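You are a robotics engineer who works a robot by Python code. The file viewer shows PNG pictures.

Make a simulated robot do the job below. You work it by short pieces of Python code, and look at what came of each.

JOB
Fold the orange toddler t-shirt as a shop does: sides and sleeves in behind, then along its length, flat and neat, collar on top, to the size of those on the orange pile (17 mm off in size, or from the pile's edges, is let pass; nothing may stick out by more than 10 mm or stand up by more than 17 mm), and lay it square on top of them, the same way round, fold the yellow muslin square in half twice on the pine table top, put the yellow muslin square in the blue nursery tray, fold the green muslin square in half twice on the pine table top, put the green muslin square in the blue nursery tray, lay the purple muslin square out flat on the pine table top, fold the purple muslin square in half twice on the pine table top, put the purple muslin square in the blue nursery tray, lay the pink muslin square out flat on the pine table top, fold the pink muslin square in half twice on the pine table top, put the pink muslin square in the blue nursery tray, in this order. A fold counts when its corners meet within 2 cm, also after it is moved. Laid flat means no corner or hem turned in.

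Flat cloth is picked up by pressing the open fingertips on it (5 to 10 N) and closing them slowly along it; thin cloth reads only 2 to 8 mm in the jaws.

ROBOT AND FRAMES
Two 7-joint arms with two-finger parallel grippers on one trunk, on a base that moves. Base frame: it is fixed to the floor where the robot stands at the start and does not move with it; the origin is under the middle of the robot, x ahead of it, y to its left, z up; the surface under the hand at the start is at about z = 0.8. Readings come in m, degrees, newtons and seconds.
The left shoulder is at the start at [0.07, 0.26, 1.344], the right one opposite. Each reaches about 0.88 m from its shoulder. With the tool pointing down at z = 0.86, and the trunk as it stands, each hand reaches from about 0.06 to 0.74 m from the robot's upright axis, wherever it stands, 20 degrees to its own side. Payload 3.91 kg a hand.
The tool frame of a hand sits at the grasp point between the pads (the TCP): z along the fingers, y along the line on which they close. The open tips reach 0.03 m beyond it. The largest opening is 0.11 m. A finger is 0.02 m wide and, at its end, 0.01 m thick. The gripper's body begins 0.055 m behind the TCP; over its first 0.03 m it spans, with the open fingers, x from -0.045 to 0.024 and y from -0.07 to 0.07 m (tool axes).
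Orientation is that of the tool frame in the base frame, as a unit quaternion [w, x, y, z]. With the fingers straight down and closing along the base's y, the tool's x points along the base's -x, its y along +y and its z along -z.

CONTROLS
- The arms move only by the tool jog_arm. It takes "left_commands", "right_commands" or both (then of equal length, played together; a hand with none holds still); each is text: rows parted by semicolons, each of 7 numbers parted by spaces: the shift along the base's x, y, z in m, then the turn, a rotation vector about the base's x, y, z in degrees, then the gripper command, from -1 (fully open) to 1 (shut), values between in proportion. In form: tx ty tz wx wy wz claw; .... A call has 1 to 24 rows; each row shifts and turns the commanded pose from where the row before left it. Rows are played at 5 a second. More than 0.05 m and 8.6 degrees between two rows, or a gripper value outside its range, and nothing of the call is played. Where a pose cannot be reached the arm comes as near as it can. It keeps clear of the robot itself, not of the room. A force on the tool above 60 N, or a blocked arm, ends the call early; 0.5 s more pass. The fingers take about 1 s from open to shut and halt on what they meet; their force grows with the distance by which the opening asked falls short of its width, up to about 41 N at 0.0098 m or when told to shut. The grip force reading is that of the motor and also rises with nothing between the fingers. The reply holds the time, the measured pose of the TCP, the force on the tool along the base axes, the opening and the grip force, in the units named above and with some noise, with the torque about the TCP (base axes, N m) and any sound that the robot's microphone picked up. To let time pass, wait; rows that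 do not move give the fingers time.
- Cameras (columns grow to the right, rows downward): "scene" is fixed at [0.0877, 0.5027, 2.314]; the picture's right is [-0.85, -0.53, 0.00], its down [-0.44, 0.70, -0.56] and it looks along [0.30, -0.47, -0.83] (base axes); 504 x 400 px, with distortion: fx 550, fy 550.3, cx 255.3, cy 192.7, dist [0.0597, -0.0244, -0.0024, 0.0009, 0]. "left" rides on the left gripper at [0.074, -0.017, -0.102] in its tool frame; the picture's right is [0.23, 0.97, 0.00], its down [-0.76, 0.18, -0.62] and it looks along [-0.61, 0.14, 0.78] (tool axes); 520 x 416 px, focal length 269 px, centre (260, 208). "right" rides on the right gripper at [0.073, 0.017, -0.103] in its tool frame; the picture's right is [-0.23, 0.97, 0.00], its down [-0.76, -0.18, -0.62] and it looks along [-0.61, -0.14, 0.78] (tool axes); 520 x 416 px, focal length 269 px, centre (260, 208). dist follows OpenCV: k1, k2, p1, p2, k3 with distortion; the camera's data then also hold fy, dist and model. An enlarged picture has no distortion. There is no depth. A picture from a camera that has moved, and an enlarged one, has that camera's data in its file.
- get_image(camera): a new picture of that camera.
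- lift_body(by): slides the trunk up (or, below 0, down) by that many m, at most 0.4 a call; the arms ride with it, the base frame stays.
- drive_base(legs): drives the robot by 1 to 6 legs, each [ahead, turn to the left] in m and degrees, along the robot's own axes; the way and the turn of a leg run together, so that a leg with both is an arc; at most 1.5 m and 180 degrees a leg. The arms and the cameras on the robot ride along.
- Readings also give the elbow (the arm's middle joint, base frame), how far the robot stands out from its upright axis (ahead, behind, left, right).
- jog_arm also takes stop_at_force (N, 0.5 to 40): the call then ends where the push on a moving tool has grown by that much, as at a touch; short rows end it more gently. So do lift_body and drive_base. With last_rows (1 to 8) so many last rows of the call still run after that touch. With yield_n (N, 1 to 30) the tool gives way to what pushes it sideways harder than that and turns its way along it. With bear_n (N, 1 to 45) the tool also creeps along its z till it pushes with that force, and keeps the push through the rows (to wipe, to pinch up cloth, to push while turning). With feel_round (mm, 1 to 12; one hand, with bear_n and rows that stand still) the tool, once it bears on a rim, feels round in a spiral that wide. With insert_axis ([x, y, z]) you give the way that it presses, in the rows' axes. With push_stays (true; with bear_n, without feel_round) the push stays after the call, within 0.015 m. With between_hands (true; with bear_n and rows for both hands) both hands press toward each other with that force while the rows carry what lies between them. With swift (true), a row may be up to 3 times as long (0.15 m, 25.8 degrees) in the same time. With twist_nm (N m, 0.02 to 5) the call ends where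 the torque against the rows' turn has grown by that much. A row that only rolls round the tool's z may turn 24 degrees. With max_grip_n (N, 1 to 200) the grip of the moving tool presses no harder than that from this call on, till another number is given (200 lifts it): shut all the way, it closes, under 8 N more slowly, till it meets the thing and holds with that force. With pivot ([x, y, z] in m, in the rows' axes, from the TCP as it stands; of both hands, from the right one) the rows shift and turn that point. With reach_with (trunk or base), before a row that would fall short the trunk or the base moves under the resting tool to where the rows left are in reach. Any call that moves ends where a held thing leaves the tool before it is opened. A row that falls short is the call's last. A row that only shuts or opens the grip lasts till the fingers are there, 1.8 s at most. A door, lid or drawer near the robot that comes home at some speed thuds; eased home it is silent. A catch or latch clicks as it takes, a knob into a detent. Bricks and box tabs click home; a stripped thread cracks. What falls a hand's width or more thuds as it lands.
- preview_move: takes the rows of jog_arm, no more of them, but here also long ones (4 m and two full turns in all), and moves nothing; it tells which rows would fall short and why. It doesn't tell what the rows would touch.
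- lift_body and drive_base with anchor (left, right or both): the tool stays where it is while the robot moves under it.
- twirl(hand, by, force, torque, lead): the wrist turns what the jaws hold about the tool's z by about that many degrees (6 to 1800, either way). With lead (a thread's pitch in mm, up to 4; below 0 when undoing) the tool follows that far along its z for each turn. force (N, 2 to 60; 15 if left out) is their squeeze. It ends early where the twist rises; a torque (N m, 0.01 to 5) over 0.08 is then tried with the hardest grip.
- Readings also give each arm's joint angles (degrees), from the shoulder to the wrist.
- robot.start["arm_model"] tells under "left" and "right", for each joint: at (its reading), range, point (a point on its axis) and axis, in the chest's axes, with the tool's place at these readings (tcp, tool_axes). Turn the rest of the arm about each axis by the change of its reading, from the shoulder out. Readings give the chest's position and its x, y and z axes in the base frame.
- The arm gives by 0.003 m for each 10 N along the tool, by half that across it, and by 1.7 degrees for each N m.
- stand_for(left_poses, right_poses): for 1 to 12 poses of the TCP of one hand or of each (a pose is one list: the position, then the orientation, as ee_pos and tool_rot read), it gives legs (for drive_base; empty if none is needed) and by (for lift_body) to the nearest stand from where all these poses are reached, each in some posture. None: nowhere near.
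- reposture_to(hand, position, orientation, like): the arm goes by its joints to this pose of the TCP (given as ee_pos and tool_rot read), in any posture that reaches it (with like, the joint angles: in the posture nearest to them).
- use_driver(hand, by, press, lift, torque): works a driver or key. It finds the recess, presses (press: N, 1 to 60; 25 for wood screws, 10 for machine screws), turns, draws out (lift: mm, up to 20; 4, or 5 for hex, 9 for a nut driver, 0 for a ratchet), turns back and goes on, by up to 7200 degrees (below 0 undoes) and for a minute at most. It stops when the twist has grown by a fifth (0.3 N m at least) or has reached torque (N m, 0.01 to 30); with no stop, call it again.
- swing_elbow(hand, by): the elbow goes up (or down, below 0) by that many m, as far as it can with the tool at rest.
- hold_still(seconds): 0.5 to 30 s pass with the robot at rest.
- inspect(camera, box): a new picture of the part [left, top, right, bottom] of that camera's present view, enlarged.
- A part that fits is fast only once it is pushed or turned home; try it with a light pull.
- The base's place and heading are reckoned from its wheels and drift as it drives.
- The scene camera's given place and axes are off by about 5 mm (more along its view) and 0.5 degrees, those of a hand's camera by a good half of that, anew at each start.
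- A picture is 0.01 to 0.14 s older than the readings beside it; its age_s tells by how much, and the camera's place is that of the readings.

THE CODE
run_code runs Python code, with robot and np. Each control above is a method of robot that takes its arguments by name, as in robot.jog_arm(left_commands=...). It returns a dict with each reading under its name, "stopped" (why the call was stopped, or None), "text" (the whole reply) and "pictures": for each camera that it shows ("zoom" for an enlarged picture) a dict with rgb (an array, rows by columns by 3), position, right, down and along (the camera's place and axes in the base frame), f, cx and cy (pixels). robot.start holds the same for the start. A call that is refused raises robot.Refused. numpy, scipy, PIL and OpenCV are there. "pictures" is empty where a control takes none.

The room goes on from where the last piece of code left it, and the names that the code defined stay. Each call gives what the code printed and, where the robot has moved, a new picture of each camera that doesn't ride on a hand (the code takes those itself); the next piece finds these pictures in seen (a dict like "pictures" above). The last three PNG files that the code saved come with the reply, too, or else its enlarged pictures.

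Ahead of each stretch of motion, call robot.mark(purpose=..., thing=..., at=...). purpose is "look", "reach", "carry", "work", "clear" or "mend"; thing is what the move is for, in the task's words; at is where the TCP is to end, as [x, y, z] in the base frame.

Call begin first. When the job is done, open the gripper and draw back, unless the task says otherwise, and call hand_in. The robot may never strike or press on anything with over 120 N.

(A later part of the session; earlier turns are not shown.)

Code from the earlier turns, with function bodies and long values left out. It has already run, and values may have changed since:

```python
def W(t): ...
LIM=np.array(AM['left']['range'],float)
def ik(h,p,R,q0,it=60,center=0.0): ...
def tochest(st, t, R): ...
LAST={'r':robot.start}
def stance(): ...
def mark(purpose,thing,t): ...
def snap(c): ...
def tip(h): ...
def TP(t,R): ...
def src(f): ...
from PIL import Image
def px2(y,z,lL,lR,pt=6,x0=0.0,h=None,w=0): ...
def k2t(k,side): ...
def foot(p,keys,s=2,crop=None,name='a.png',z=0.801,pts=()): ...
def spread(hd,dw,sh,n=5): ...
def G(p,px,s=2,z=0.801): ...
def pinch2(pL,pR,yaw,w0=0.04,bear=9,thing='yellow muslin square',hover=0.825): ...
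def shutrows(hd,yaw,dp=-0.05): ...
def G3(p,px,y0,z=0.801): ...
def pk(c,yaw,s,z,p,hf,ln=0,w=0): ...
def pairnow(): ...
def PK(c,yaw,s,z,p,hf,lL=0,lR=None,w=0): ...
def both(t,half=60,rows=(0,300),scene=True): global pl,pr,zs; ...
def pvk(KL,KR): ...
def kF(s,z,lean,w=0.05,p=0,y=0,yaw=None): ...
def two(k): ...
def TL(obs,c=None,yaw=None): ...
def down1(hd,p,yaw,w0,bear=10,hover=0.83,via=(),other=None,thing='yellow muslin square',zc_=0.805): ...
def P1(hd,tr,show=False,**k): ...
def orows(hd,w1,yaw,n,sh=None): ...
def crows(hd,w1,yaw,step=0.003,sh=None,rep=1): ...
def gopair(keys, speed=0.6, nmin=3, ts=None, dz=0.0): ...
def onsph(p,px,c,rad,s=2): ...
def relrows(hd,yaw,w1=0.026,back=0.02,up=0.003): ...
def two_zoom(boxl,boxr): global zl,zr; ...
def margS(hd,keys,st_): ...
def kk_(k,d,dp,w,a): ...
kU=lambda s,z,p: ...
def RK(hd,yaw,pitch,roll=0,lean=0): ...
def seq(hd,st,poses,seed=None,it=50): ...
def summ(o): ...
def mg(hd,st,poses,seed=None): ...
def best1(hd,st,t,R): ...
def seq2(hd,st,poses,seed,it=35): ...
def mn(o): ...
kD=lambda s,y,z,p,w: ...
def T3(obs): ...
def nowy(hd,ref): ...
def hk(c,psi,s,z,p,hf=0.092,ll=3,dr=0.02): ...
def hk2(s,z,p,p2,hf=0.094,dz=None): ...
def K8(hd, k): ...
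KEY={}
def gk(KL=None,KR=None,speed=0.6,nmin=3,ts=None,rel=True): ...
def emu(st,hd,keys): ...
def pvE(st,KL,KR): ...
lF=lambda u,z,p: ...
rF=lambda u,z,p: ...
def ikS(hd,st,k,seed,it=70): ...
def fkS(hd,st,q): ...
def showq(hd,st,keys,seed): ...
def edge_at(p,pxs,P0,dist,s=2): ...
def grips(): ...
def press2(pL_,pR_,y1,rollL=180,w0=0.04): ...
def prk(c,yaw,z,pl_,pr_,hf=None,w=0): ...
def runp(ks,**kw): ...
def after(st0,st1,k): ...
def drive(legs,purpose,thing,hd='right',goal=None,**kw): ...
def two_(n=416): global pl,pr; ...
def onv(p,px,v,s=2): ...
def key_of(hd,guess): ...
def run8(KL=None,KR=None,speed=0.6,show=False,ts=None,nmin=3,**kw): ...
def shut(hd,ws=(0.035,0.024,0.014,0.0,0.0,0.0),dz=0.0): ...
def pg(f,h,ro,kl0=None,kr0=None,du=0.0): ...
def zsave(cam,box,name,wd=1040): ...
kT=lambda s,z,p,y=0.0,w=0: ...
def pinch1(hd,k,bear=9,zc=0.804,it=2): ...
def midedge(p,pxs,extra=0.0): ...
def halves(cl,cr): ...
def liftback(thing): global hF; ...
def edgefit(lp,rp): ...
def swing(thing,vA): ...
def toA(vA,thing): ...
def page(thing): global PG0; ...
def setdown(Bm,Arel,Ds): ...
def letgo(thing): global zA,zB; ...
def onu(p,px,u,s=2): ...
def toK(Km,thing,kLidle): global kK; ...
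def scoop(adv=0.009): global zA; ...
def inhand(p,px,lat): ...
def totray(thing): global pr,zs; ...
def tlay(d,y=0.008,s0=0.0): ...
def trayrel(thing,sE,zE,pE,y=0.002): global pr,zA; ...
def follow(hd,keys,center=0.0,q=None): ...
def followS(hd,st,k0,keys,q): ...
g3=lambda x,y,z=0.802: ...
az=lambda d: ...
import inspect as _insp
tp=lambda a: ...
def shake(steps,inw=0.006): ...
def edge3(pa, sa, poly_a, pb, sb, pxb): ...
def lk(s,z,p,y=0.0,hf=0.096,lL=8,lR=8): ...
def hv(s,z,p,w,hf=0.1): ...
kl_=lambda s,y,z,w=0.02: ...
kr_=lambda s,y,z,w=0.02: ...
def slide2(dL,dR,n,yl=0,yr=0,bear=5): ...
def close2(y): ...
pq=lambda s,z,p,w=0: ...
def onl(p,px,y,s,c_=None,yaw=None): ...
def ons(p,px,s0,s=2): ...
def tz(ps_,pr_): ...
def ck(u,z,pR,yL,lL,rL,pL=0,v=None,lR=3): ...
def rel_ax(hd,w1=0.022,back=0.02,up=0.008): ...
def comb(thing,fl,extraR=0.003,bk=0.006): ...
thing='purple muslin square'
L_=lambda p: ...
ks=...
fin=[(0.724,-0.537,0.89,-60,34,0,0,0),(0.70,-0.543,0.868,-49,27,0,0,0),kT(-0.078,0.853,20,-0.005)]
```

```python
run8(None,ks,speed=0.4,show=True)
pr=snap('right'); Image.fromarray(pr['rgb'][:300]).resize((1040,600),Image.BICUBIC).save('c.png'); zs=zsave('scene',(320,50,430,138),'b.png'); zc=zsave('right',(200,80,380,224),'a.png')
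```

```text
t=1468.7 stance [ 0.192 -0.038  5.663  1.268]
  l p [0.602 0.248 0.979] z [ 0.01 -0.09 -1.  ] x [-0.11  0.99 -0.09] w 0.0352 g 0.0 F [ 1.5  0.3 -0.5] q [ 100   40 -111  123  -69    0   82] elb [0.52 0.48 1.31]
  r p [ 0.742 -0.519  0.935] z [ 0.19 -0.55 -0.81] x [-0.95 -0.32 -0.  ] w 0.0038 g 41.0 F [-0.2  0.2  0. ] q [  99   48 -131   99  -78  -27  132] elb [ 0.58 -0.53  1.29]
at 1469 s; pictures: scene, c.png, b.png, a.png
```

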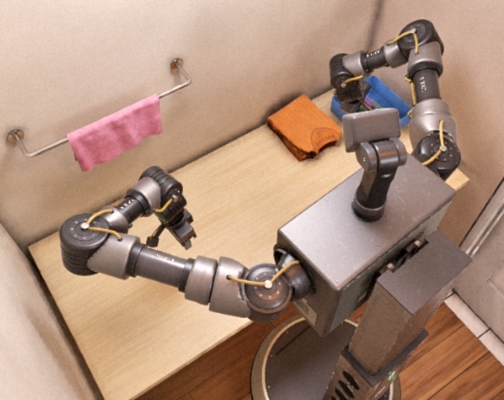

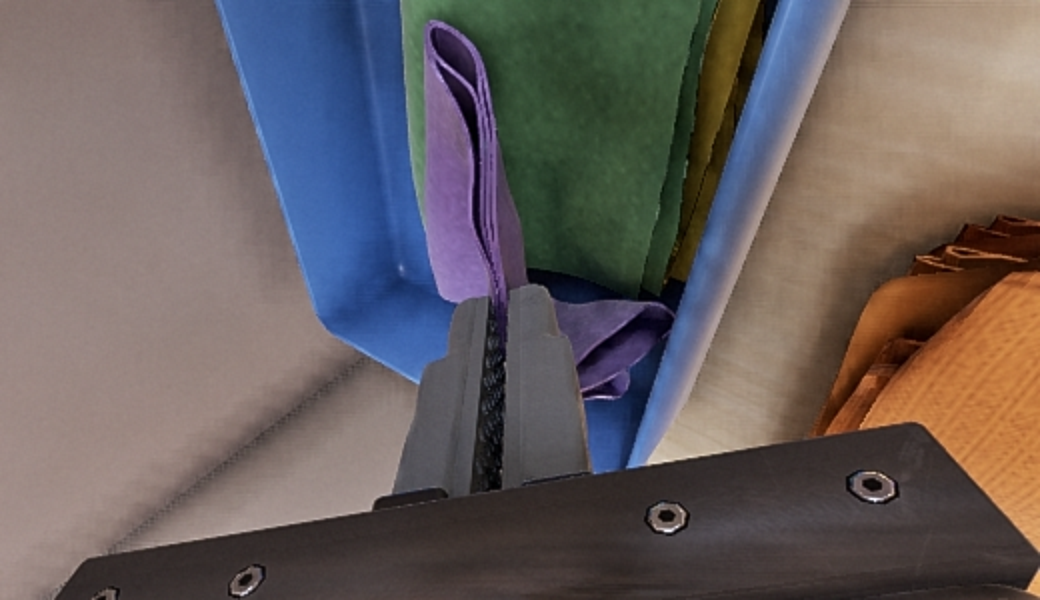

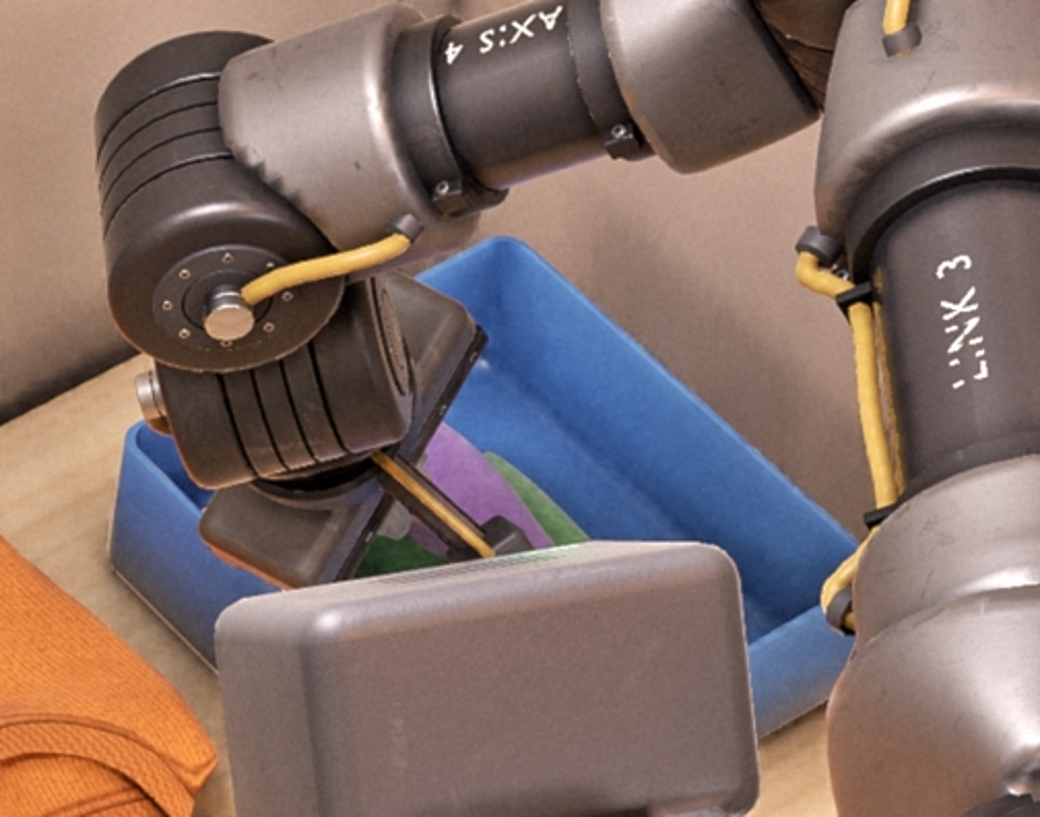

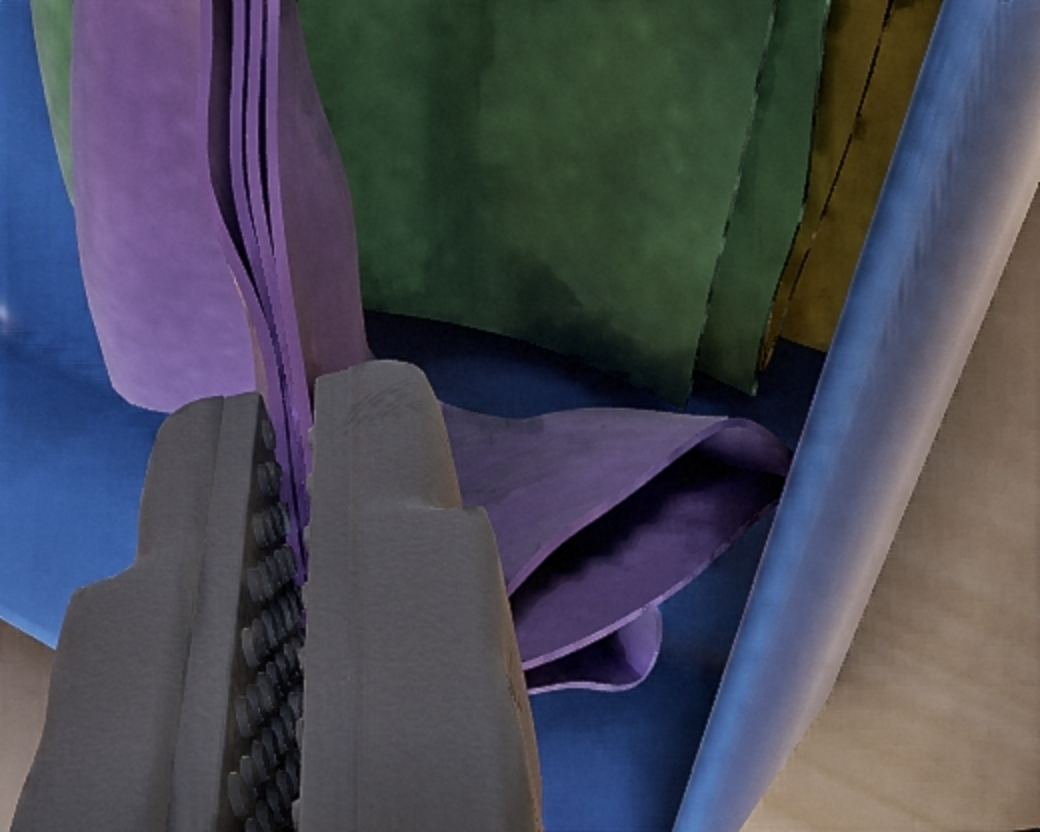

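```python
t=tip('right'); print(t)
for rad in (0.09,0.10): print(rad,'near',onsph(pr,(682,320),t,rad,2).round(3),'far',onsph(pr,(628,385),t,rad+0.008,2).round(3))
print('tail',onsph(pr,(440,298),t,0.145,2).round(3))
print('green edge',[G(pr,x,2,z).round(3) for x,z in (((640,298),0.822),((528,268),0.826),((660,295),0.816))])
```

```text
[ 0.748 -0.536  0.911]
0.09 near [ 0.784 -0.51   0.833] far [ 0.817 -0.52   0.844]
0.1 near [ 0.791 -0.511  0.824] far [ 0.825 -0.522  0.837]
tail [ 0.828 -0.632  0.837]
green edge [array([ 0.79 , -0.532,  0.822]), array([ 0.796, -0.586,  0.826]), array([ 0.789, -0.525,  0.816])]
at 1469 s; pictures: none, as the robot has not moved
```

```python
run8(None,[(0.743,-0.549,0.903,-70,36,0,0,0),(0.724,-0.553,0.884,-63,34,0,0,0),(0.706,-0.554,0.867,-52,28,0,0,0)],speed=0.35,show=True)
pr=snap('right'); Image.fromarray(pr['rgb'][:300]).resize((1040,600),Image.BICUBIC).save('c.png'); zs=zsave('scene',(320,50,430,138),'b.png'); zc=zsave('right',(160,40,380,216),'a.png')
```

```text
t=1471.5 stance [ 0.192 -0.039  5.663  1.269]
  l p [0.602 0.248 0.979] z [ 0.01 -0.09 -1.  ] x [-0.11  0.99 -0.09] w 0.0352 g 0.1 F [ 1.5  0.5 -0.5] q [ 100   40 -111  123  -69    0   82] elb [0.52 0.48 1.31]
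  r p [ 0.697 -0.542  0.893] z [ 0.29 -0.37 -0.88] x [-0.79 -0.61 -0.  ] w 0.0038 g 40.9 F [-0.4 -0.1  0.1] q [  91   66 -121  107  -64  -36   98] elb [ 0.5  -0.61  1.25]
at 1472 s; pictures: scene, c.png, b.png, a.png
```

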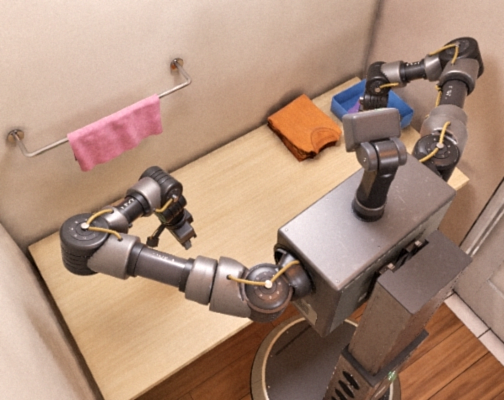

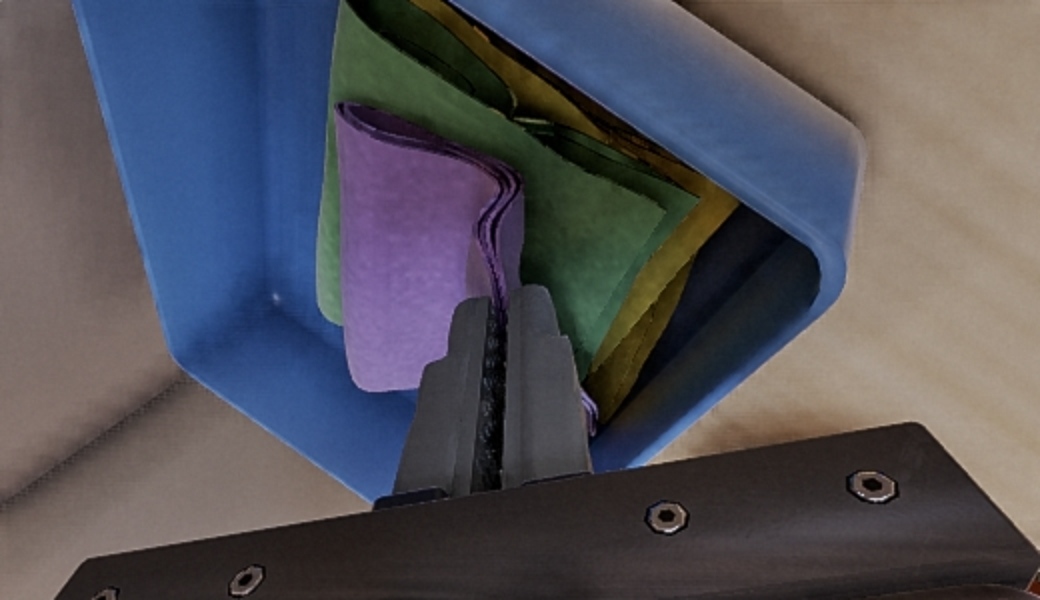

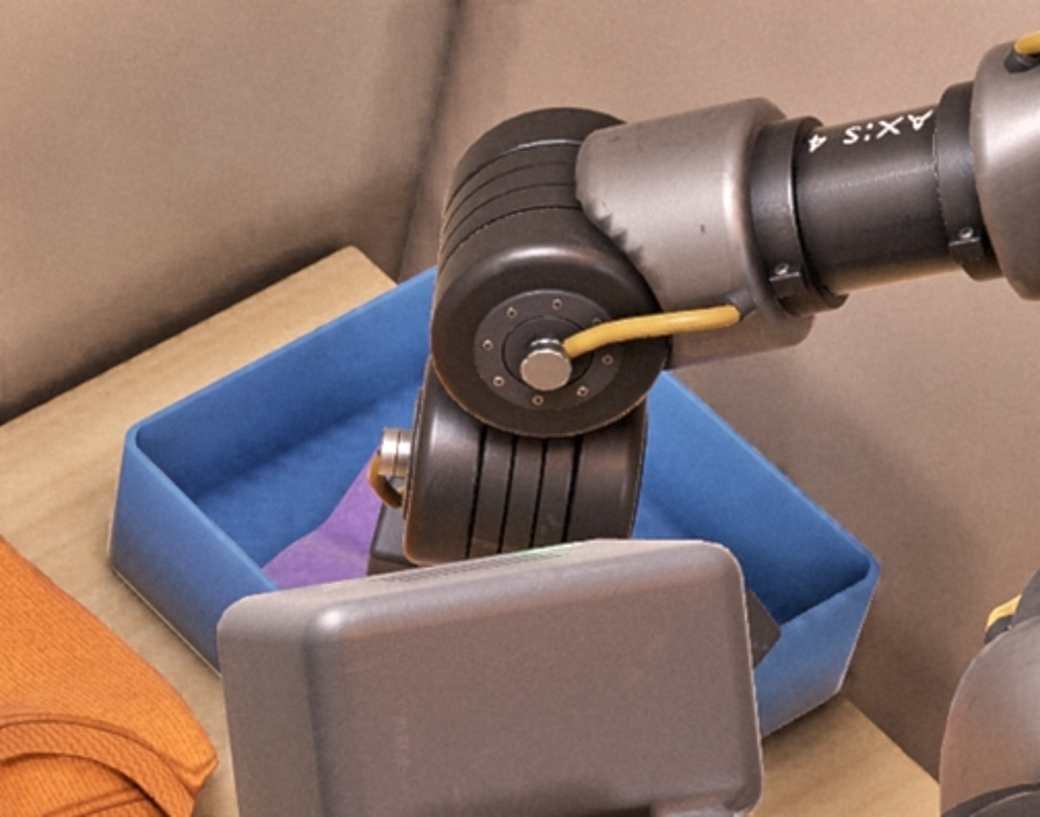

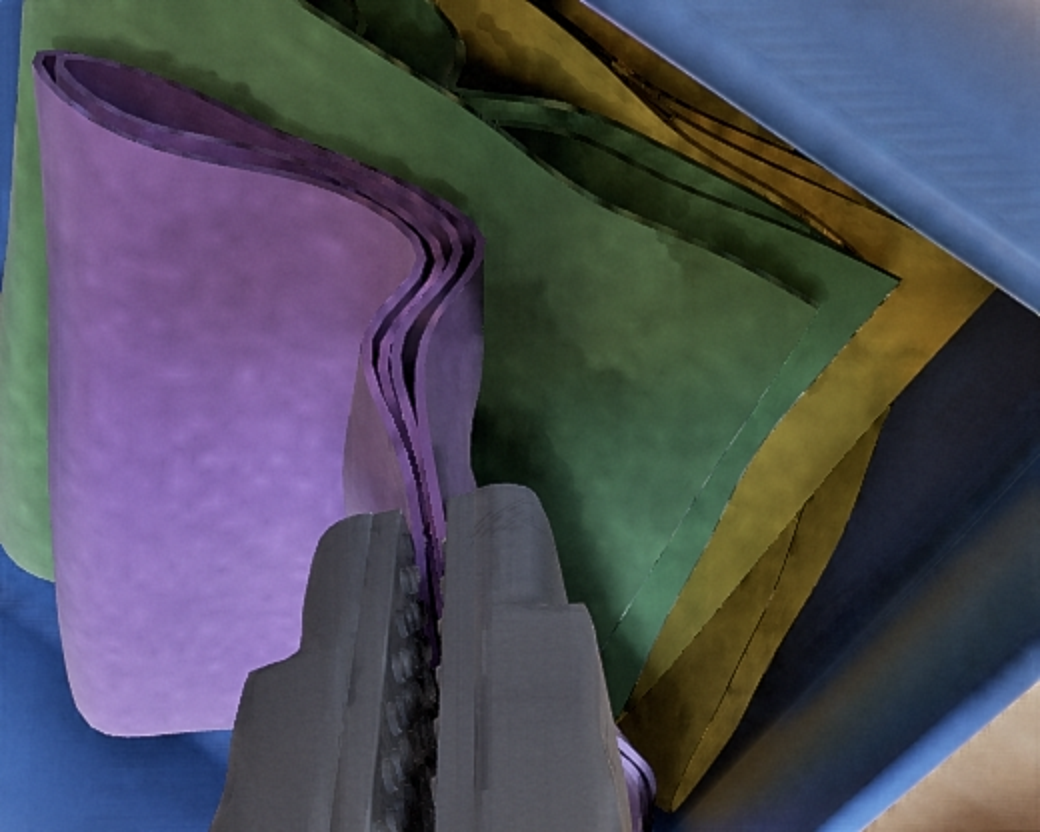

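```python
print([G(pr,x,2,z).round(3) for x,z in (((340,105),0.84),((358,388),0.838),((597,420),0.822))])
trayrel(thing,-0.072,0.852,21,y=0.004)
zs=zsave('scene',(320,60,420,140),'b.png')
```

```text
[array([ 0.699, -0.635,  0.84 ]), array([ 0.829, -0.612,  0.838]), array([ 0.766, -0.512,  0.822])]
t=1473.7 stance [ 0.192 -0.038  5.663  1.269]
  l p [0.602 0.248 0.979] z [ 0.01 -0.09 -1.  ] x [-0.11  0.99 -0.09] w 0.0352 g 0.1 F [ 1.6  0.4 -0.5] q [ 100   40 -111  123  -69    0   82] elb [0.52 0.48 1.31]
  r p [ 0.691 -0.54   0.88 ] z [ 0.26 -0.24 -0.94] x [-0.67 -0.74  0.  ] w 0.0038 g 40.6 F [-0.4  0.   0. ] q [  90   70 -120  105  -57  -28   80] elb [ 0.48 -0.62  1.25]
t=1476.4 stance [ 0.192 -0.038  5.663  1.268]
  l p [0.602 0.248 0.979] z [ 0.01 -0.09 -1.  ] x [-0.11  0.99 -0.09] w 0.0352 g 0.0 F [ 1.4  0.4 -0.4] q [ 100   40 -111  123  -69    0   82] elb [0.52 0.48 1.31]
  r p [ 0.711 -0.527  0.985] z [ 0.04 -0.04 -1.  ] x [-0.68 -0.73  0.  ] w 0.0302 g 0.0 F [-0.6  0.3  0. ] q [ 105   67 -116   95  -77    2   76] elb [ 0.49 -0.61  1.3 ]
at 1476 s; pictures: scene, a.png, c.png, b.png
```

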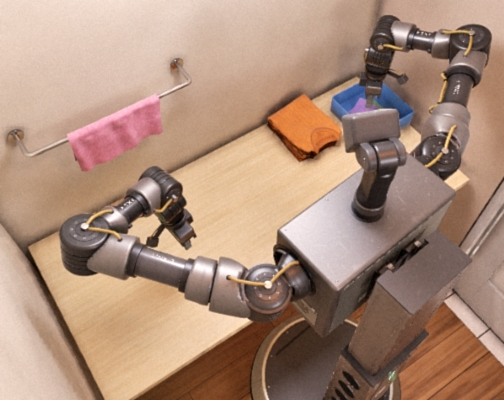

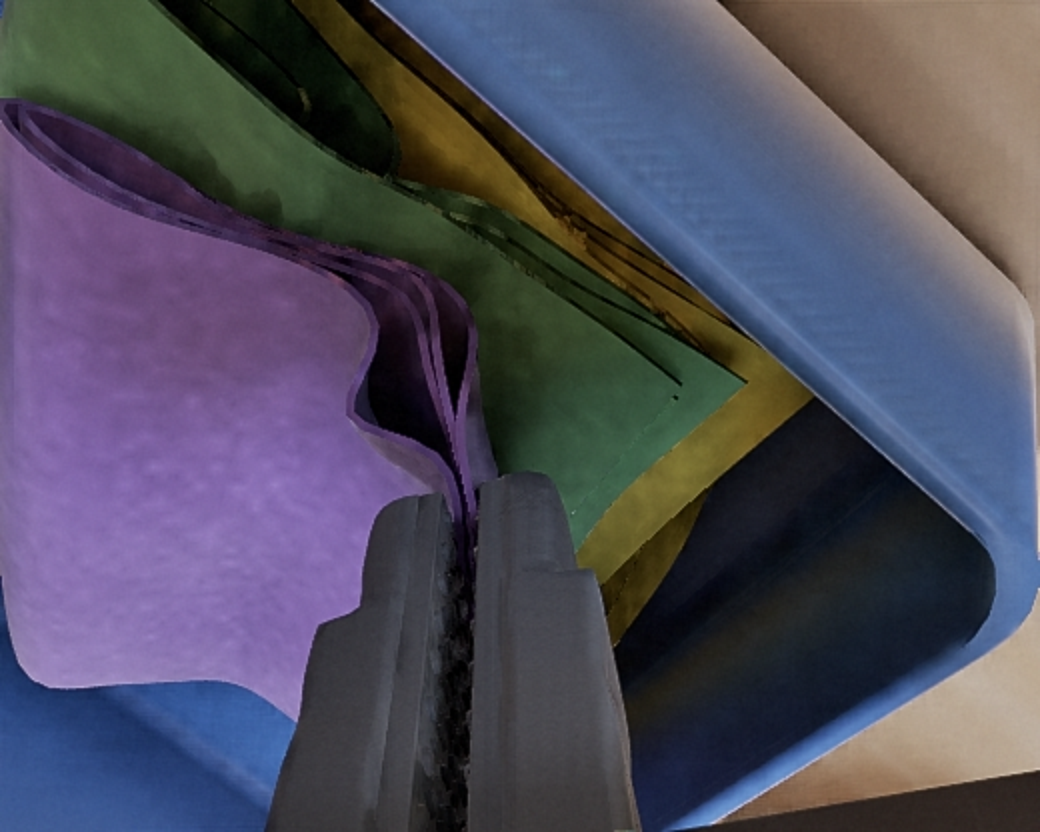

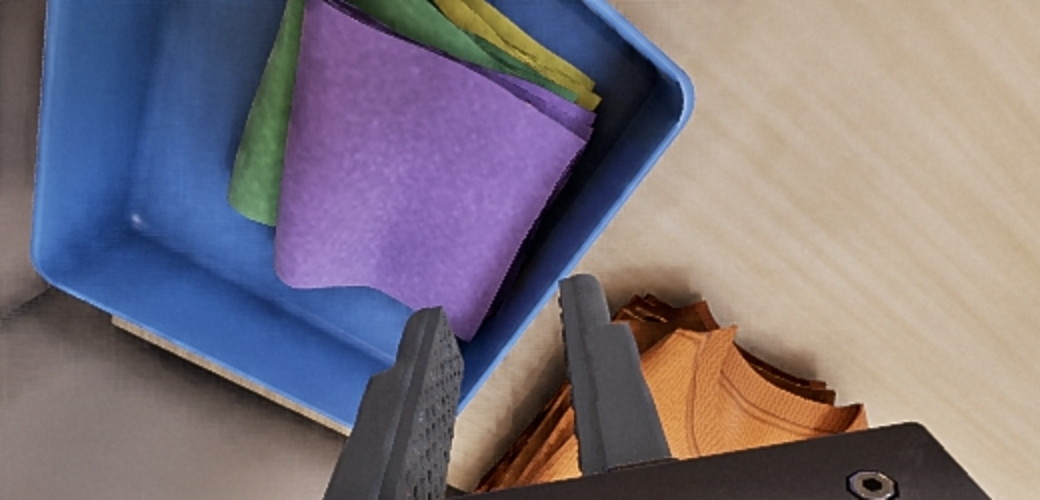

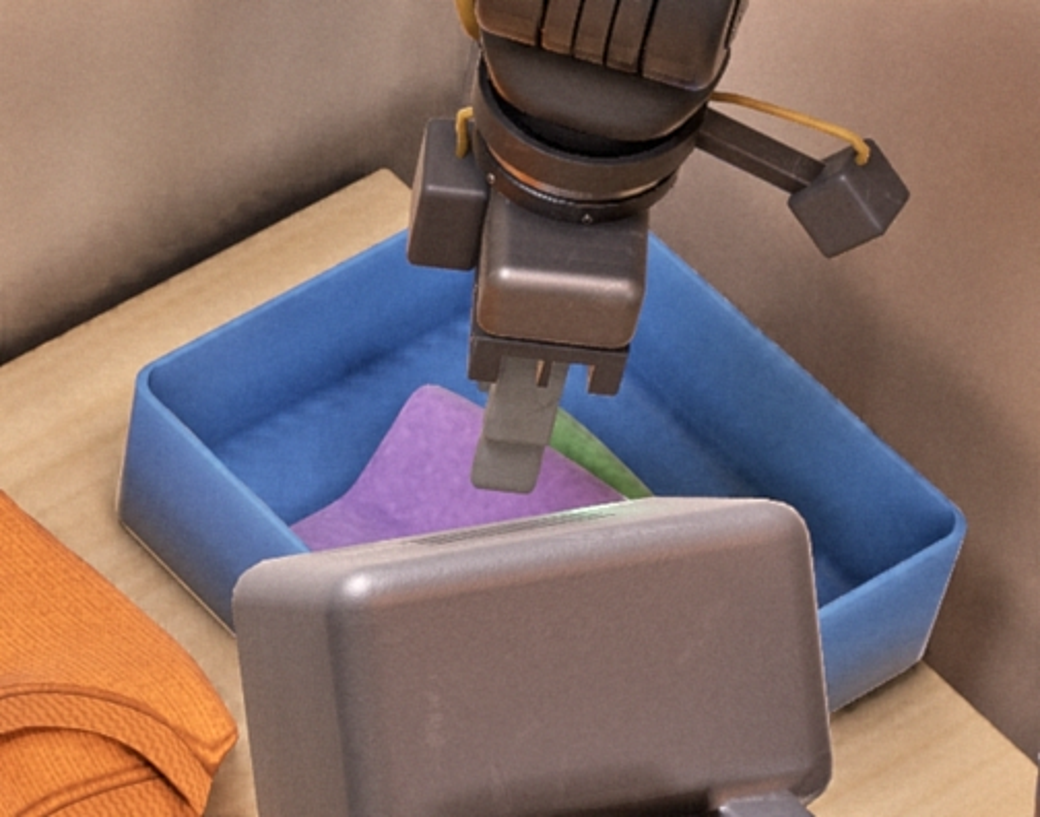

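```python
z1=zsave('right',(240,30,320,94),'a.png'); z2=zsave('right',(190,100,290,180),'c.png'); prT=pr
zs=zsave('scene',(335,90,385,130),'b.png')
```

```text
at 1476 s; pictures: a.png, c.png, b.png
```

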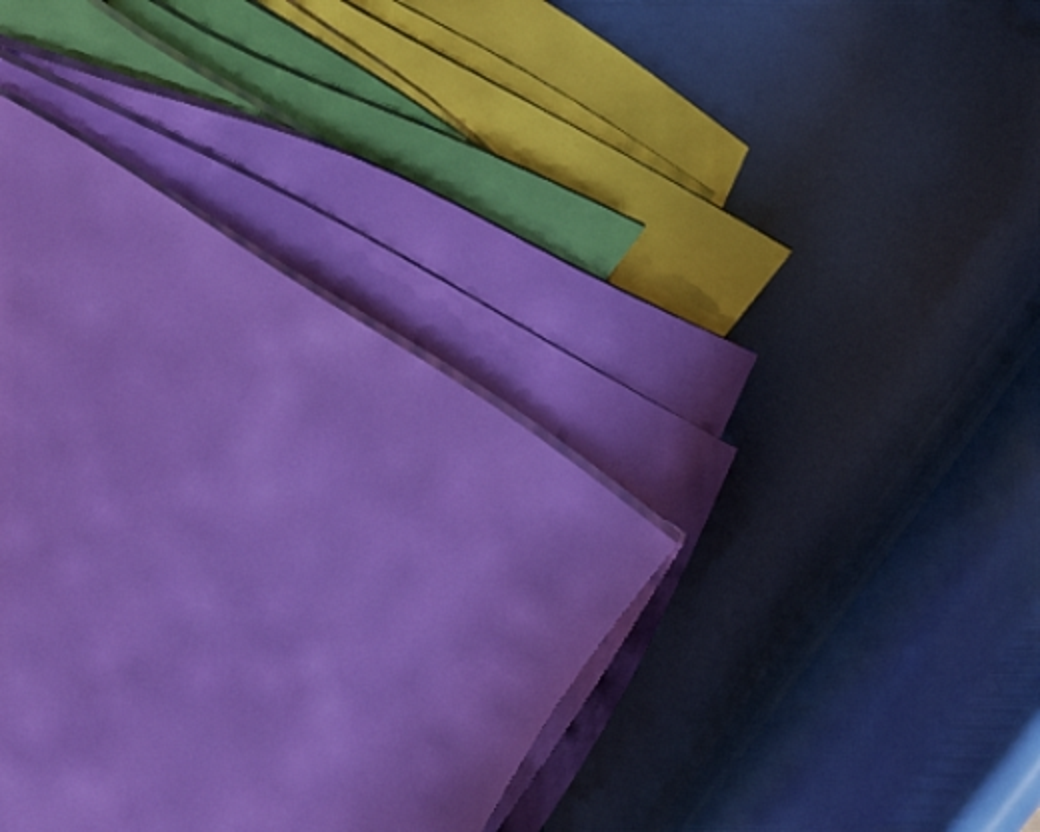

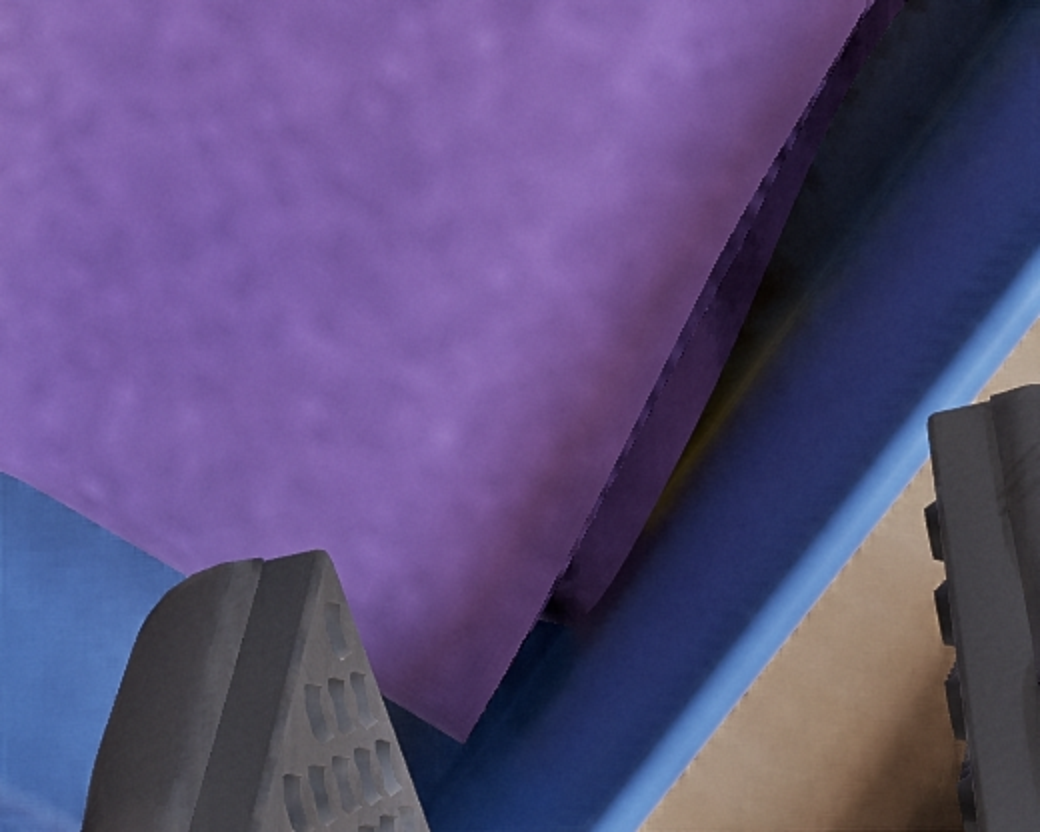

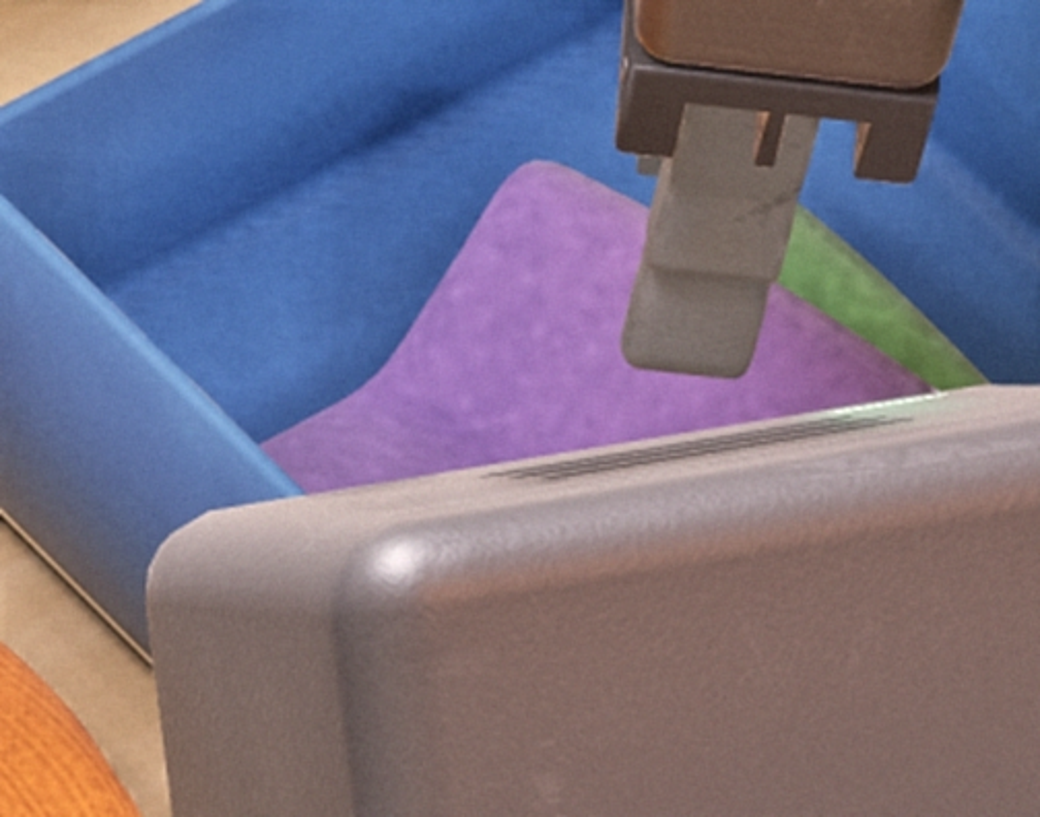

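```python
print([G(z1,x,2,z).round(4) for x,z in (((756,353),0.82),((736,448),0.823),((682,540),0.83))],[G(z2,x,2,z).round(4) for x,z in (((465,742),0.828),((585,620),0.818))])
m=robot.start['arm_model']['left']; print({k:v for k,v in m.items()})
zsP=zsave('scene',(50,75,180,179),'b.png')
```

```text
[array([ 0.673, -0.52 ,  0.82 ]), array([ 0.678, -0.518,  0.823]), array([ 0.683, -0.518,  0.83 ])] [array([ 0.8  , -0.508,  0.828]), array([ 0.785, -0.503,  0.818])]
{'at': [152.9, 11.93, -96.04, 115.46, -61.82, 57.6, -154.27], 'range': [[-66.0, 170.0], [-23.0, 147.0], [-147.0, 147.0], [2.0, 144.0], [-84.0, 84.0], [-115.0, 115.0], [-172.0, 172.0]], 'point': [[0.0699, 0.188, 0.0001], [0.0699, 0.2603, 0.0], [0.1205, 0.2838, 0.0989], [0.2443, 0.3084, 0.3338], [0.2541, 0.0767, 0.3014], [0.3131, 0.0483, 0.2599], [0.3131, 0.0483, 0.2049]], 'axis': [[0.0, -1.0, 0.0001], [-0.8903, 0.0001, 0.4555], [-0.4456, -0.2068, -0.871], [0.8754, 0.1029, -0.4723], [-0.4829, 0.2316, -0.8445], [0.4332, 0.9013, -0.0005], [0.0, 0.0005, 1.0]], 'slides': [False, False, False, False, False, False, False], 'tcp': [0.3131, 0.0482, 0.0699], 'tool_axes': [[-1.0, -0.001, 0.0], [-0.001, 1.0, -0.0005], [0.0, -0.0005, -1.0]]}
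at 1476 s; pictures: b.png
```

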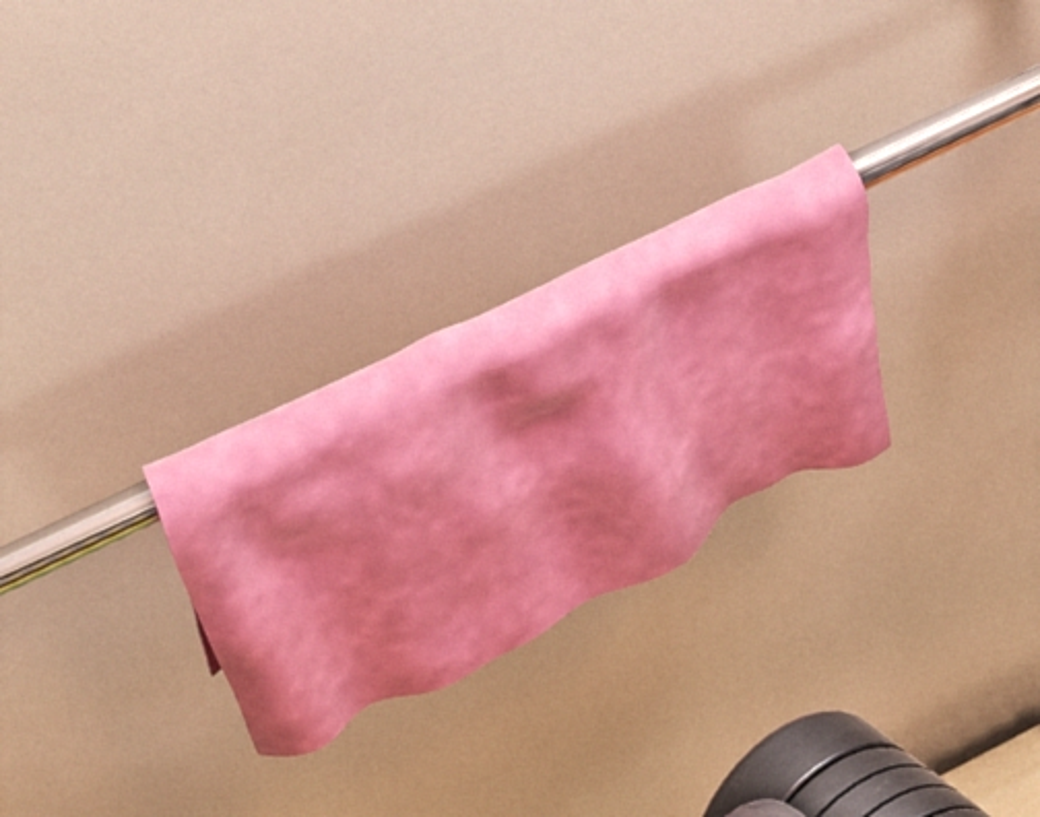

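```python
st=stance(); print(st)
qL=np.array(LAST['r']['left_joint angles'],float); qR=np.array(LAST['r']['right_joint angles'],float); print(qL,qR)
def Rfrom(z,n):
    z=np.array(z,float); z/=np.linalg.norm(z); y=np.array(n,float)-z*(z@n); y/=np.linalg.norm(y); return np.c_[np.cross(y,z),y,z]
def ikR(hd,st,t,R,seeds):
    best=None
    for s in seeds:
        p,Rr,Rc,c=tochest(st,TP(np.array(t),R),R); q,e,_=ik(hd,p,Rr,np.array(s,float),it=70,center=0.3)
        mg=np.min(np.minimum(q-LIM[:,0],LIM[:,1]-q))
        sc=e*1000-min(mg,15)*0.1
        if best is None or sc<best[0]: best=(sc,q,e,mg)
    _,q,e,mg=best; p,R2,pts=fkS(hd,st,q); return q,e,mg,pts,p+R2@[0.073,0.0,-0.103]
print(K8('left',(0,0,0,0,0,0,0,0))[1].round(2),K8('right',(0,0,0,0,0,0,0,0))[1].round(2))
seedsL=[qL,[60,20,-60,70,0,0,0],[40,20,0,80,0,0,0],[70,30,-100,70,40,0,0],[50,10,-30,70,-40,40,90],[50,10,-30,70,40,-40,-90]]
for zz in ((0.6,-0.8,0),(0.58,-0.66,0.48),(0.5,-0.75,0.43),(0.7,-0.6,0.38),(0.47,-0.57,0.67),(0.7,-0.7,0),(0.6,-0.7,-0.38)):
    for sg in (1,-1):
        R=Rfrom(zz,(sg,0,0)); q,e,mg,pts,cam=ikR('left',st,(0.873,0.37,1.113),R,seedsL)
        print(zz,sg,q.round(0),'e%.3f m%.0f'%(e,mg),'elb',pts[3].round(2),'w5',pts[4].round(2),'w6',pts[5].round(2),'cam',cam.round(2))
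```

```text
(np.float64(0.19221986843614583), np.float64(-0.03811210015717829), np.float64(5.662893473144752), np.float64(1.2678))
[ 100.    40.5 -110.7  123.3  -69.1   -0.4   81.8] [ 105.2   67.  -116.1   95.2  -76.9    1.8   76.2]
[[ 0.  1.  0.]
 [ 1. -0.  0.]
 [ 0.  0. -1.]] [[-0. -1.  0.]
 [-1.  0.  0.]
 [ 0.  0. -1.]]
(0.6, -0.8, 0) 1 [ 58.  50. -49.  61. -34.  47.  51.] e0.000 m50 elb [0.44 0.52 1.15] w5 [0.67 0.56 1.15] w6 [0.74 0.55 1.11] cam [0.79 0.48 1.04]
(0.6, -0.8, 0) -1 [ 70.  54. -86.  64.  10.  50. -98.] e0.000 m61 elb [0.44 0.54 1.19] w5 [0.66 0.55 1.12] w6 [0.74 0.55 1.11] cam [0.79 0.48 1.19]
(0.58, -0.66, 0.48) 1 [ 43.  37. -27.  53. -23.  61.  69.] e0.000 m51 elb [0.45 0.46 1.06] w5 [0.67 0.52 1.03] w6 [0.75 0.52 1.01] cam [0.8  0.41 0.99]
(0.58, -0.66, 0.48) -1 [ 49.  39. -60.  49.  38.  60. -64.] e0.000 m46 elb [0.46 0.47 1.07] w5 [0.67 0.49 0.99] w6 [0.75 0.52 1.01] cam [0.8  0.5  1.11]
(0.5, -0.75, 0.43) 1 [ 51.  39. -49.  45.   4.  71.  87.] e0.000 m43 elb [0.47 0.47 1.09] w5 [0.69 0.52 1.03] w6 [0.76 0.54 1.02] cam [0.81 0.43 0.99]
(0.5, -0.75, 0.43) -1 [ 51.  39. -51.  45.   9.  71. -88.] e0.000 m43 elb [0.47 0.47 1.09] w5 [0.69 0.52 1.02] w6 [0.76 0.54 1.02] cam [0.81 0.51 1.12]
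(0.7, -0.6, 0.38) 1 [ 36.  37. -17.  67. -27.  42.  67.] e0.000 m57 elb [0.42 0.47 1.04] w5 [0.64 0.52 1.04] w6 [0.72 0.5  1.03] cam [0.78 0.41 1.  ]
(0.7, -0.6, 0.38) -1 [ 50.  48. -68.  65.  34.  41. -72.] e0.000 m50 elb [0.43 0.51 1.1 ] w5 [0.64 0.5  1.01] w6 [0.72 0.5  1.03] cam [0.78 0.49 1.12]
(0.47, -0.57, 0.67) 1 [ 45.  28. -31.  39.   2.  77.  93.] e0.000 m37 elb [0.48 0.42 1.05] w5 [0.69 0.48 0.98] w6 [0.77 0.5  0.97] cam [0.81 0.39 0.98]
(0.47, -0.57, 0.67) -1 [ 46.  28. -35.  38.  15.  78. -77.] e0.000 m36 elb [0.48 0.41 1.05] w5 [0.7  0.47 0.97] w6 [0.77 0.5  0.97] cam [0.81 0.5  1.07]
(0.7, -0.7, 0) 1 [ 50.  52. -41.  73. -27.  34.  57.] e0.000 m57 elb [0.41 0.53 1.12] w5 [0.65 0.55 1.14] w6 [0.72 0.53 1.11] cam [0.78 0.46 1.04]
(0.7, -0.7, 0) -1 [  65.   58.  -77.   74.    4.   36. -103.] e0.000 m69 elb [0.41 0.55 1.18] w5 [0.64 0.54 1.12] w6 [0.72 0.53 1.11] cam [0.78 0.46 1.19]
(0.6, -0.7, -0.38) 1 [ 81.  56. -80.  71. -33.  34.  48.] e0.000 m51 elb [0.44 0.55 1.24] w5 [0.68 0.54 1.24] w6 [0.74 0.52 1.2 ] cam [0.79 0.5  1.1 ]
(0.6, -0.7, -0.38) -1 [  91.   56. -101.   73.  -16.   36. -121.] e0.000 m46 elb [0.44 0.55 1.27] w5 [0.67 0.54 1.23] w6 [0.74 0.52 1.2 ] cam [0.79 0.43 1.23]
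at 1476 s; pictures: none, as the robot has not moved
```

```python
KEY['left']=key_of('left',(0,0,0,6,0,0.035,5,0)); print(np.round(KEY['left'],3))
mark('clear',thing,np.array([0.65,-0.49,1.02]))
run8(None,[(0.655,-0.495,0.985,-42,11,0.034,2,0)],speed=0.6,show=True)
pr=snap('right'); Image.fromarray(pr['rgb'][:250]).resize((1040,500),Image.BICUBIC).save('b.png')
def proj(p,X):
    d=W(np.array(X,float))-np.array(p['position']); zz=d@np.array(p['along']); return np.array([p['cx']+p['f']*(d@np.array(p['right']))/zz,p['cy']+p['f']*(d@np.array(p['down']))/zz])
def zat(cam,p,X,name,hw=40):
    c=proj(p,X); x0=int(np.clip(c[0]-hw,0,p['rgb'].shape[1]-2*hw)); y0=int(np.clip(c[1]-hw*0.8,0,p['rgb'].shape[0]-1.6*hw)); print(c.round(0)); return zsave(cam,(x0,y0,x0+2*hw,y0+int(1.6*hw)),name)
z3=zat('right',pr,(0.678,-0.519,0.825),'a.png'); z4=zat('right',pr,(0.792,-0.506,0.823),'c.png')
```

```text
[ 0.602  0.246  0.949  3.849 -0.003  0.035  5.    -2.399]
t=1477.7 stance [ 0.192 -0.039  5.663  1.268]
  l p [0.602 0.248 0.979] z [ 0.01 -0.09 -1.  ] x [-0.11  0.99 -0.09] w 0.0352 g 0.1 F [ 1.5  0.2 -0.5] q [ 100   40 -111  123  -69    0   82] elb [0.52 0.48 1.31]
  r p [ 0.65  -0.493  1.014] z [ 0.16 -0.1  -0.98] x [-0.67 -0.75 -0.03] w 0.0342 g 0.1 F [-0.6  0.2 -0.1] q [ 115   74 -119  122  -81   -8   94] elb [ 0.45 -0.63  1.31]
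[254.  77.]
[214. 157.]
at 1478 s; pictures: scene, b.png, a.png, c.png
```

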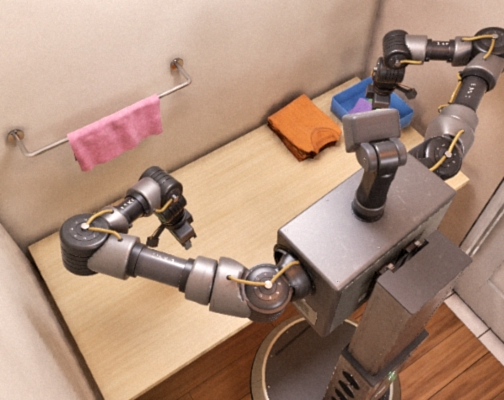

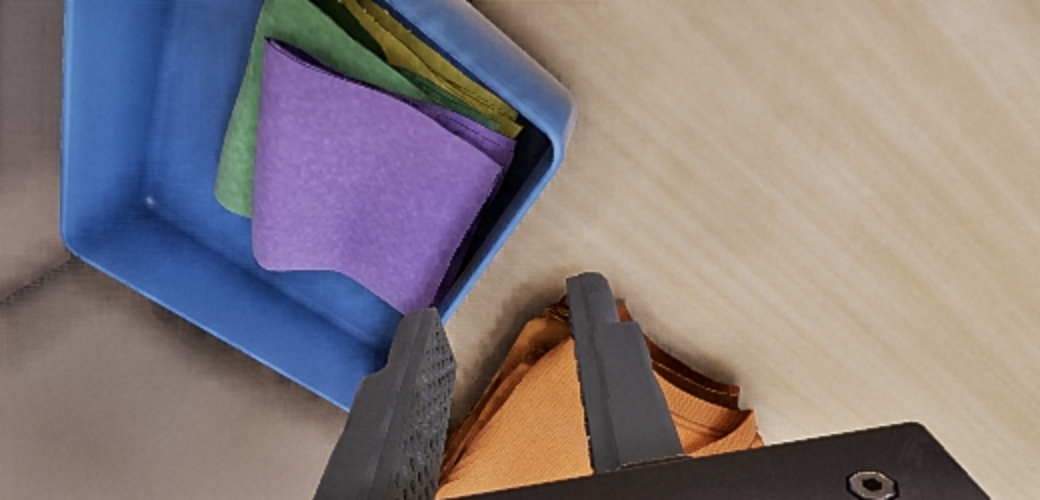

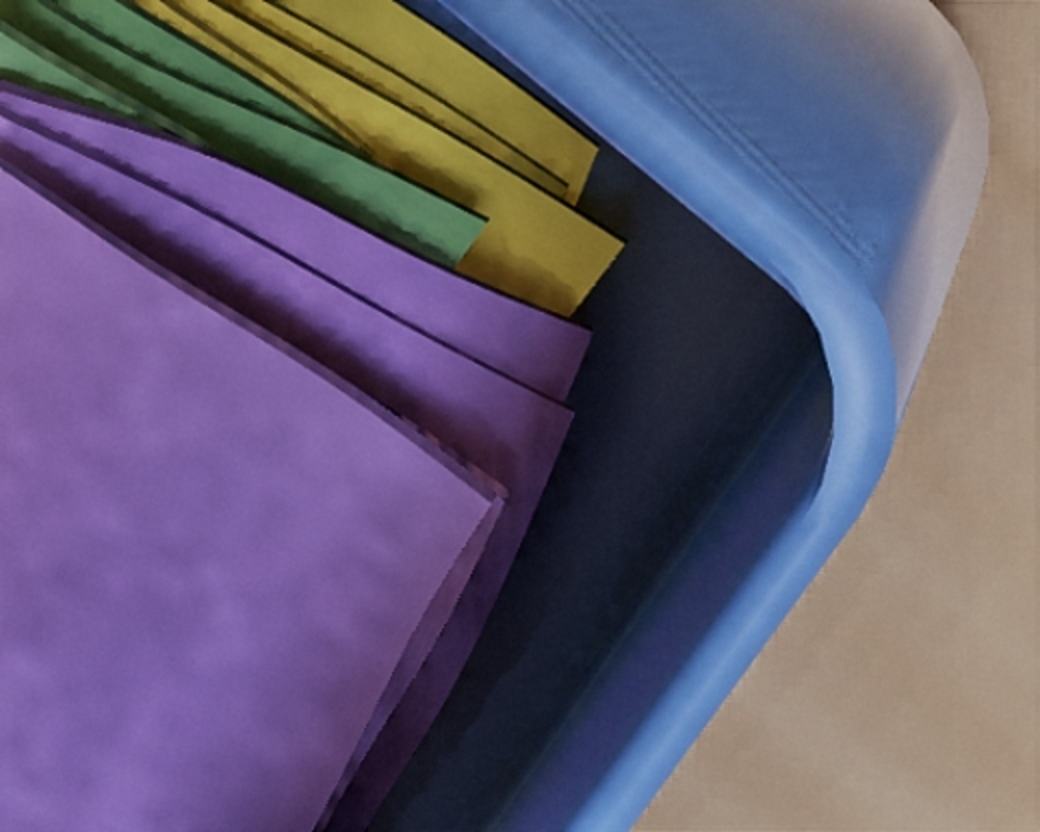

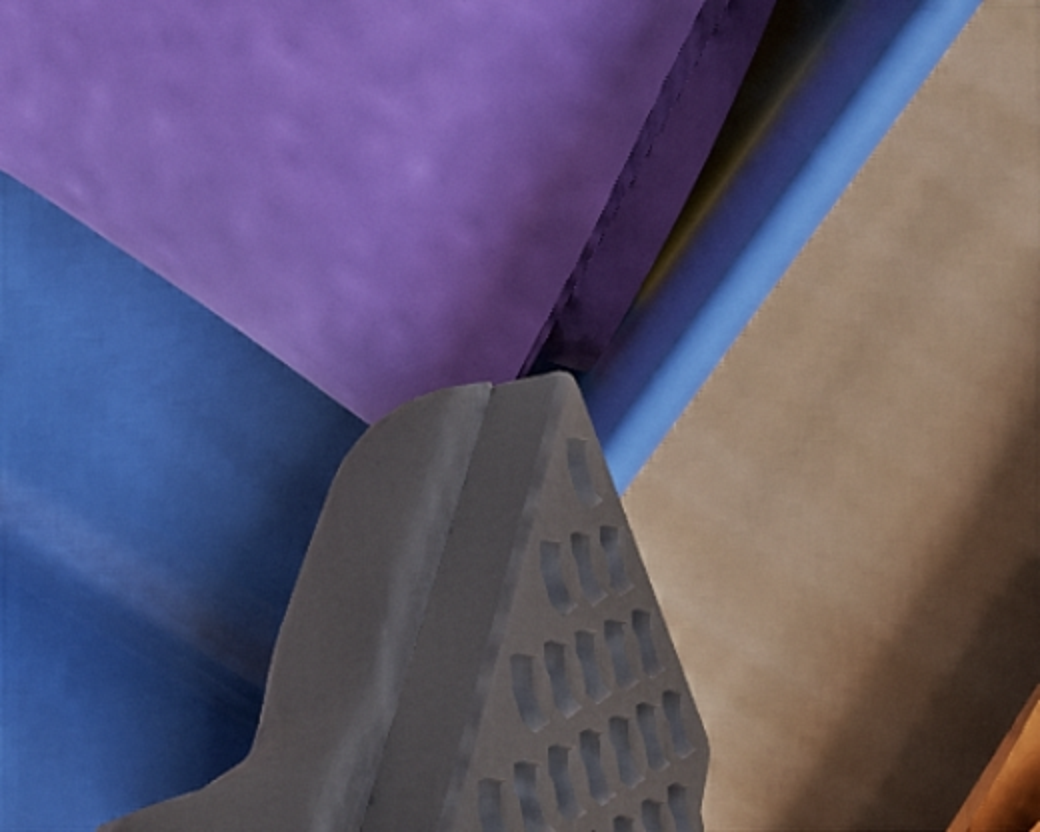

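```python
P=[T3([(z1,a,2),(z3,b,2)]) for a,b in (((756,353),(592,330)),((736,448),(574,410)),((680,543),(494,501)),((748,150),(598,150)),((791,252),(624,244)))]
for p in P: print(p[0].tolist(),p[1])
print(np.linalg.norm(P[0][0]-P[2][0]))
A=T3([(z2,(465,742),2),(z4,(465,490),2)]);B=T3([(z2,(575,625),2),(z4,(588,374),2)]); print(A[0].tolist(),A[1],B[0].tolist(),B[1],np.linalg.norm(A[0]-B[0]))
im=z2['rgb'].astype(float); Image.fromarray(np.clip((im/255)**0.55*255,0,255).astype('uint8')[200:416,150:420]).resize((1040,832),Image.BICUBIC).save('a.png')
im=z4['rgb'].astype(float); Image.fromarray(np.clip((im/255)**0.55*255,0,255).astype('uint8')[60:276,160:430]).resize((1040,832),Image.BICUBIC).save('c.png')
```

```text
[0.6735, -0.5186, 0.8132] [0. 0.]
[0.6786, -0.5164, 0.8153] [0. 0.]
[0.6837, -0.518, 0.8273] [0. 0.]
[0.6649, -0.5256, 0.8055] [0. 0.]
[0.6676, -0.5201, 0.8107] [0. 0.]
0.017412926233117732
[0.8039, -0.507, 0.822] [0. 0.] [0.7882, -0.5031, 0.815] [0. 0.] 0.017626684316682992
at 1478 s; pictures: a.png, c.png
```

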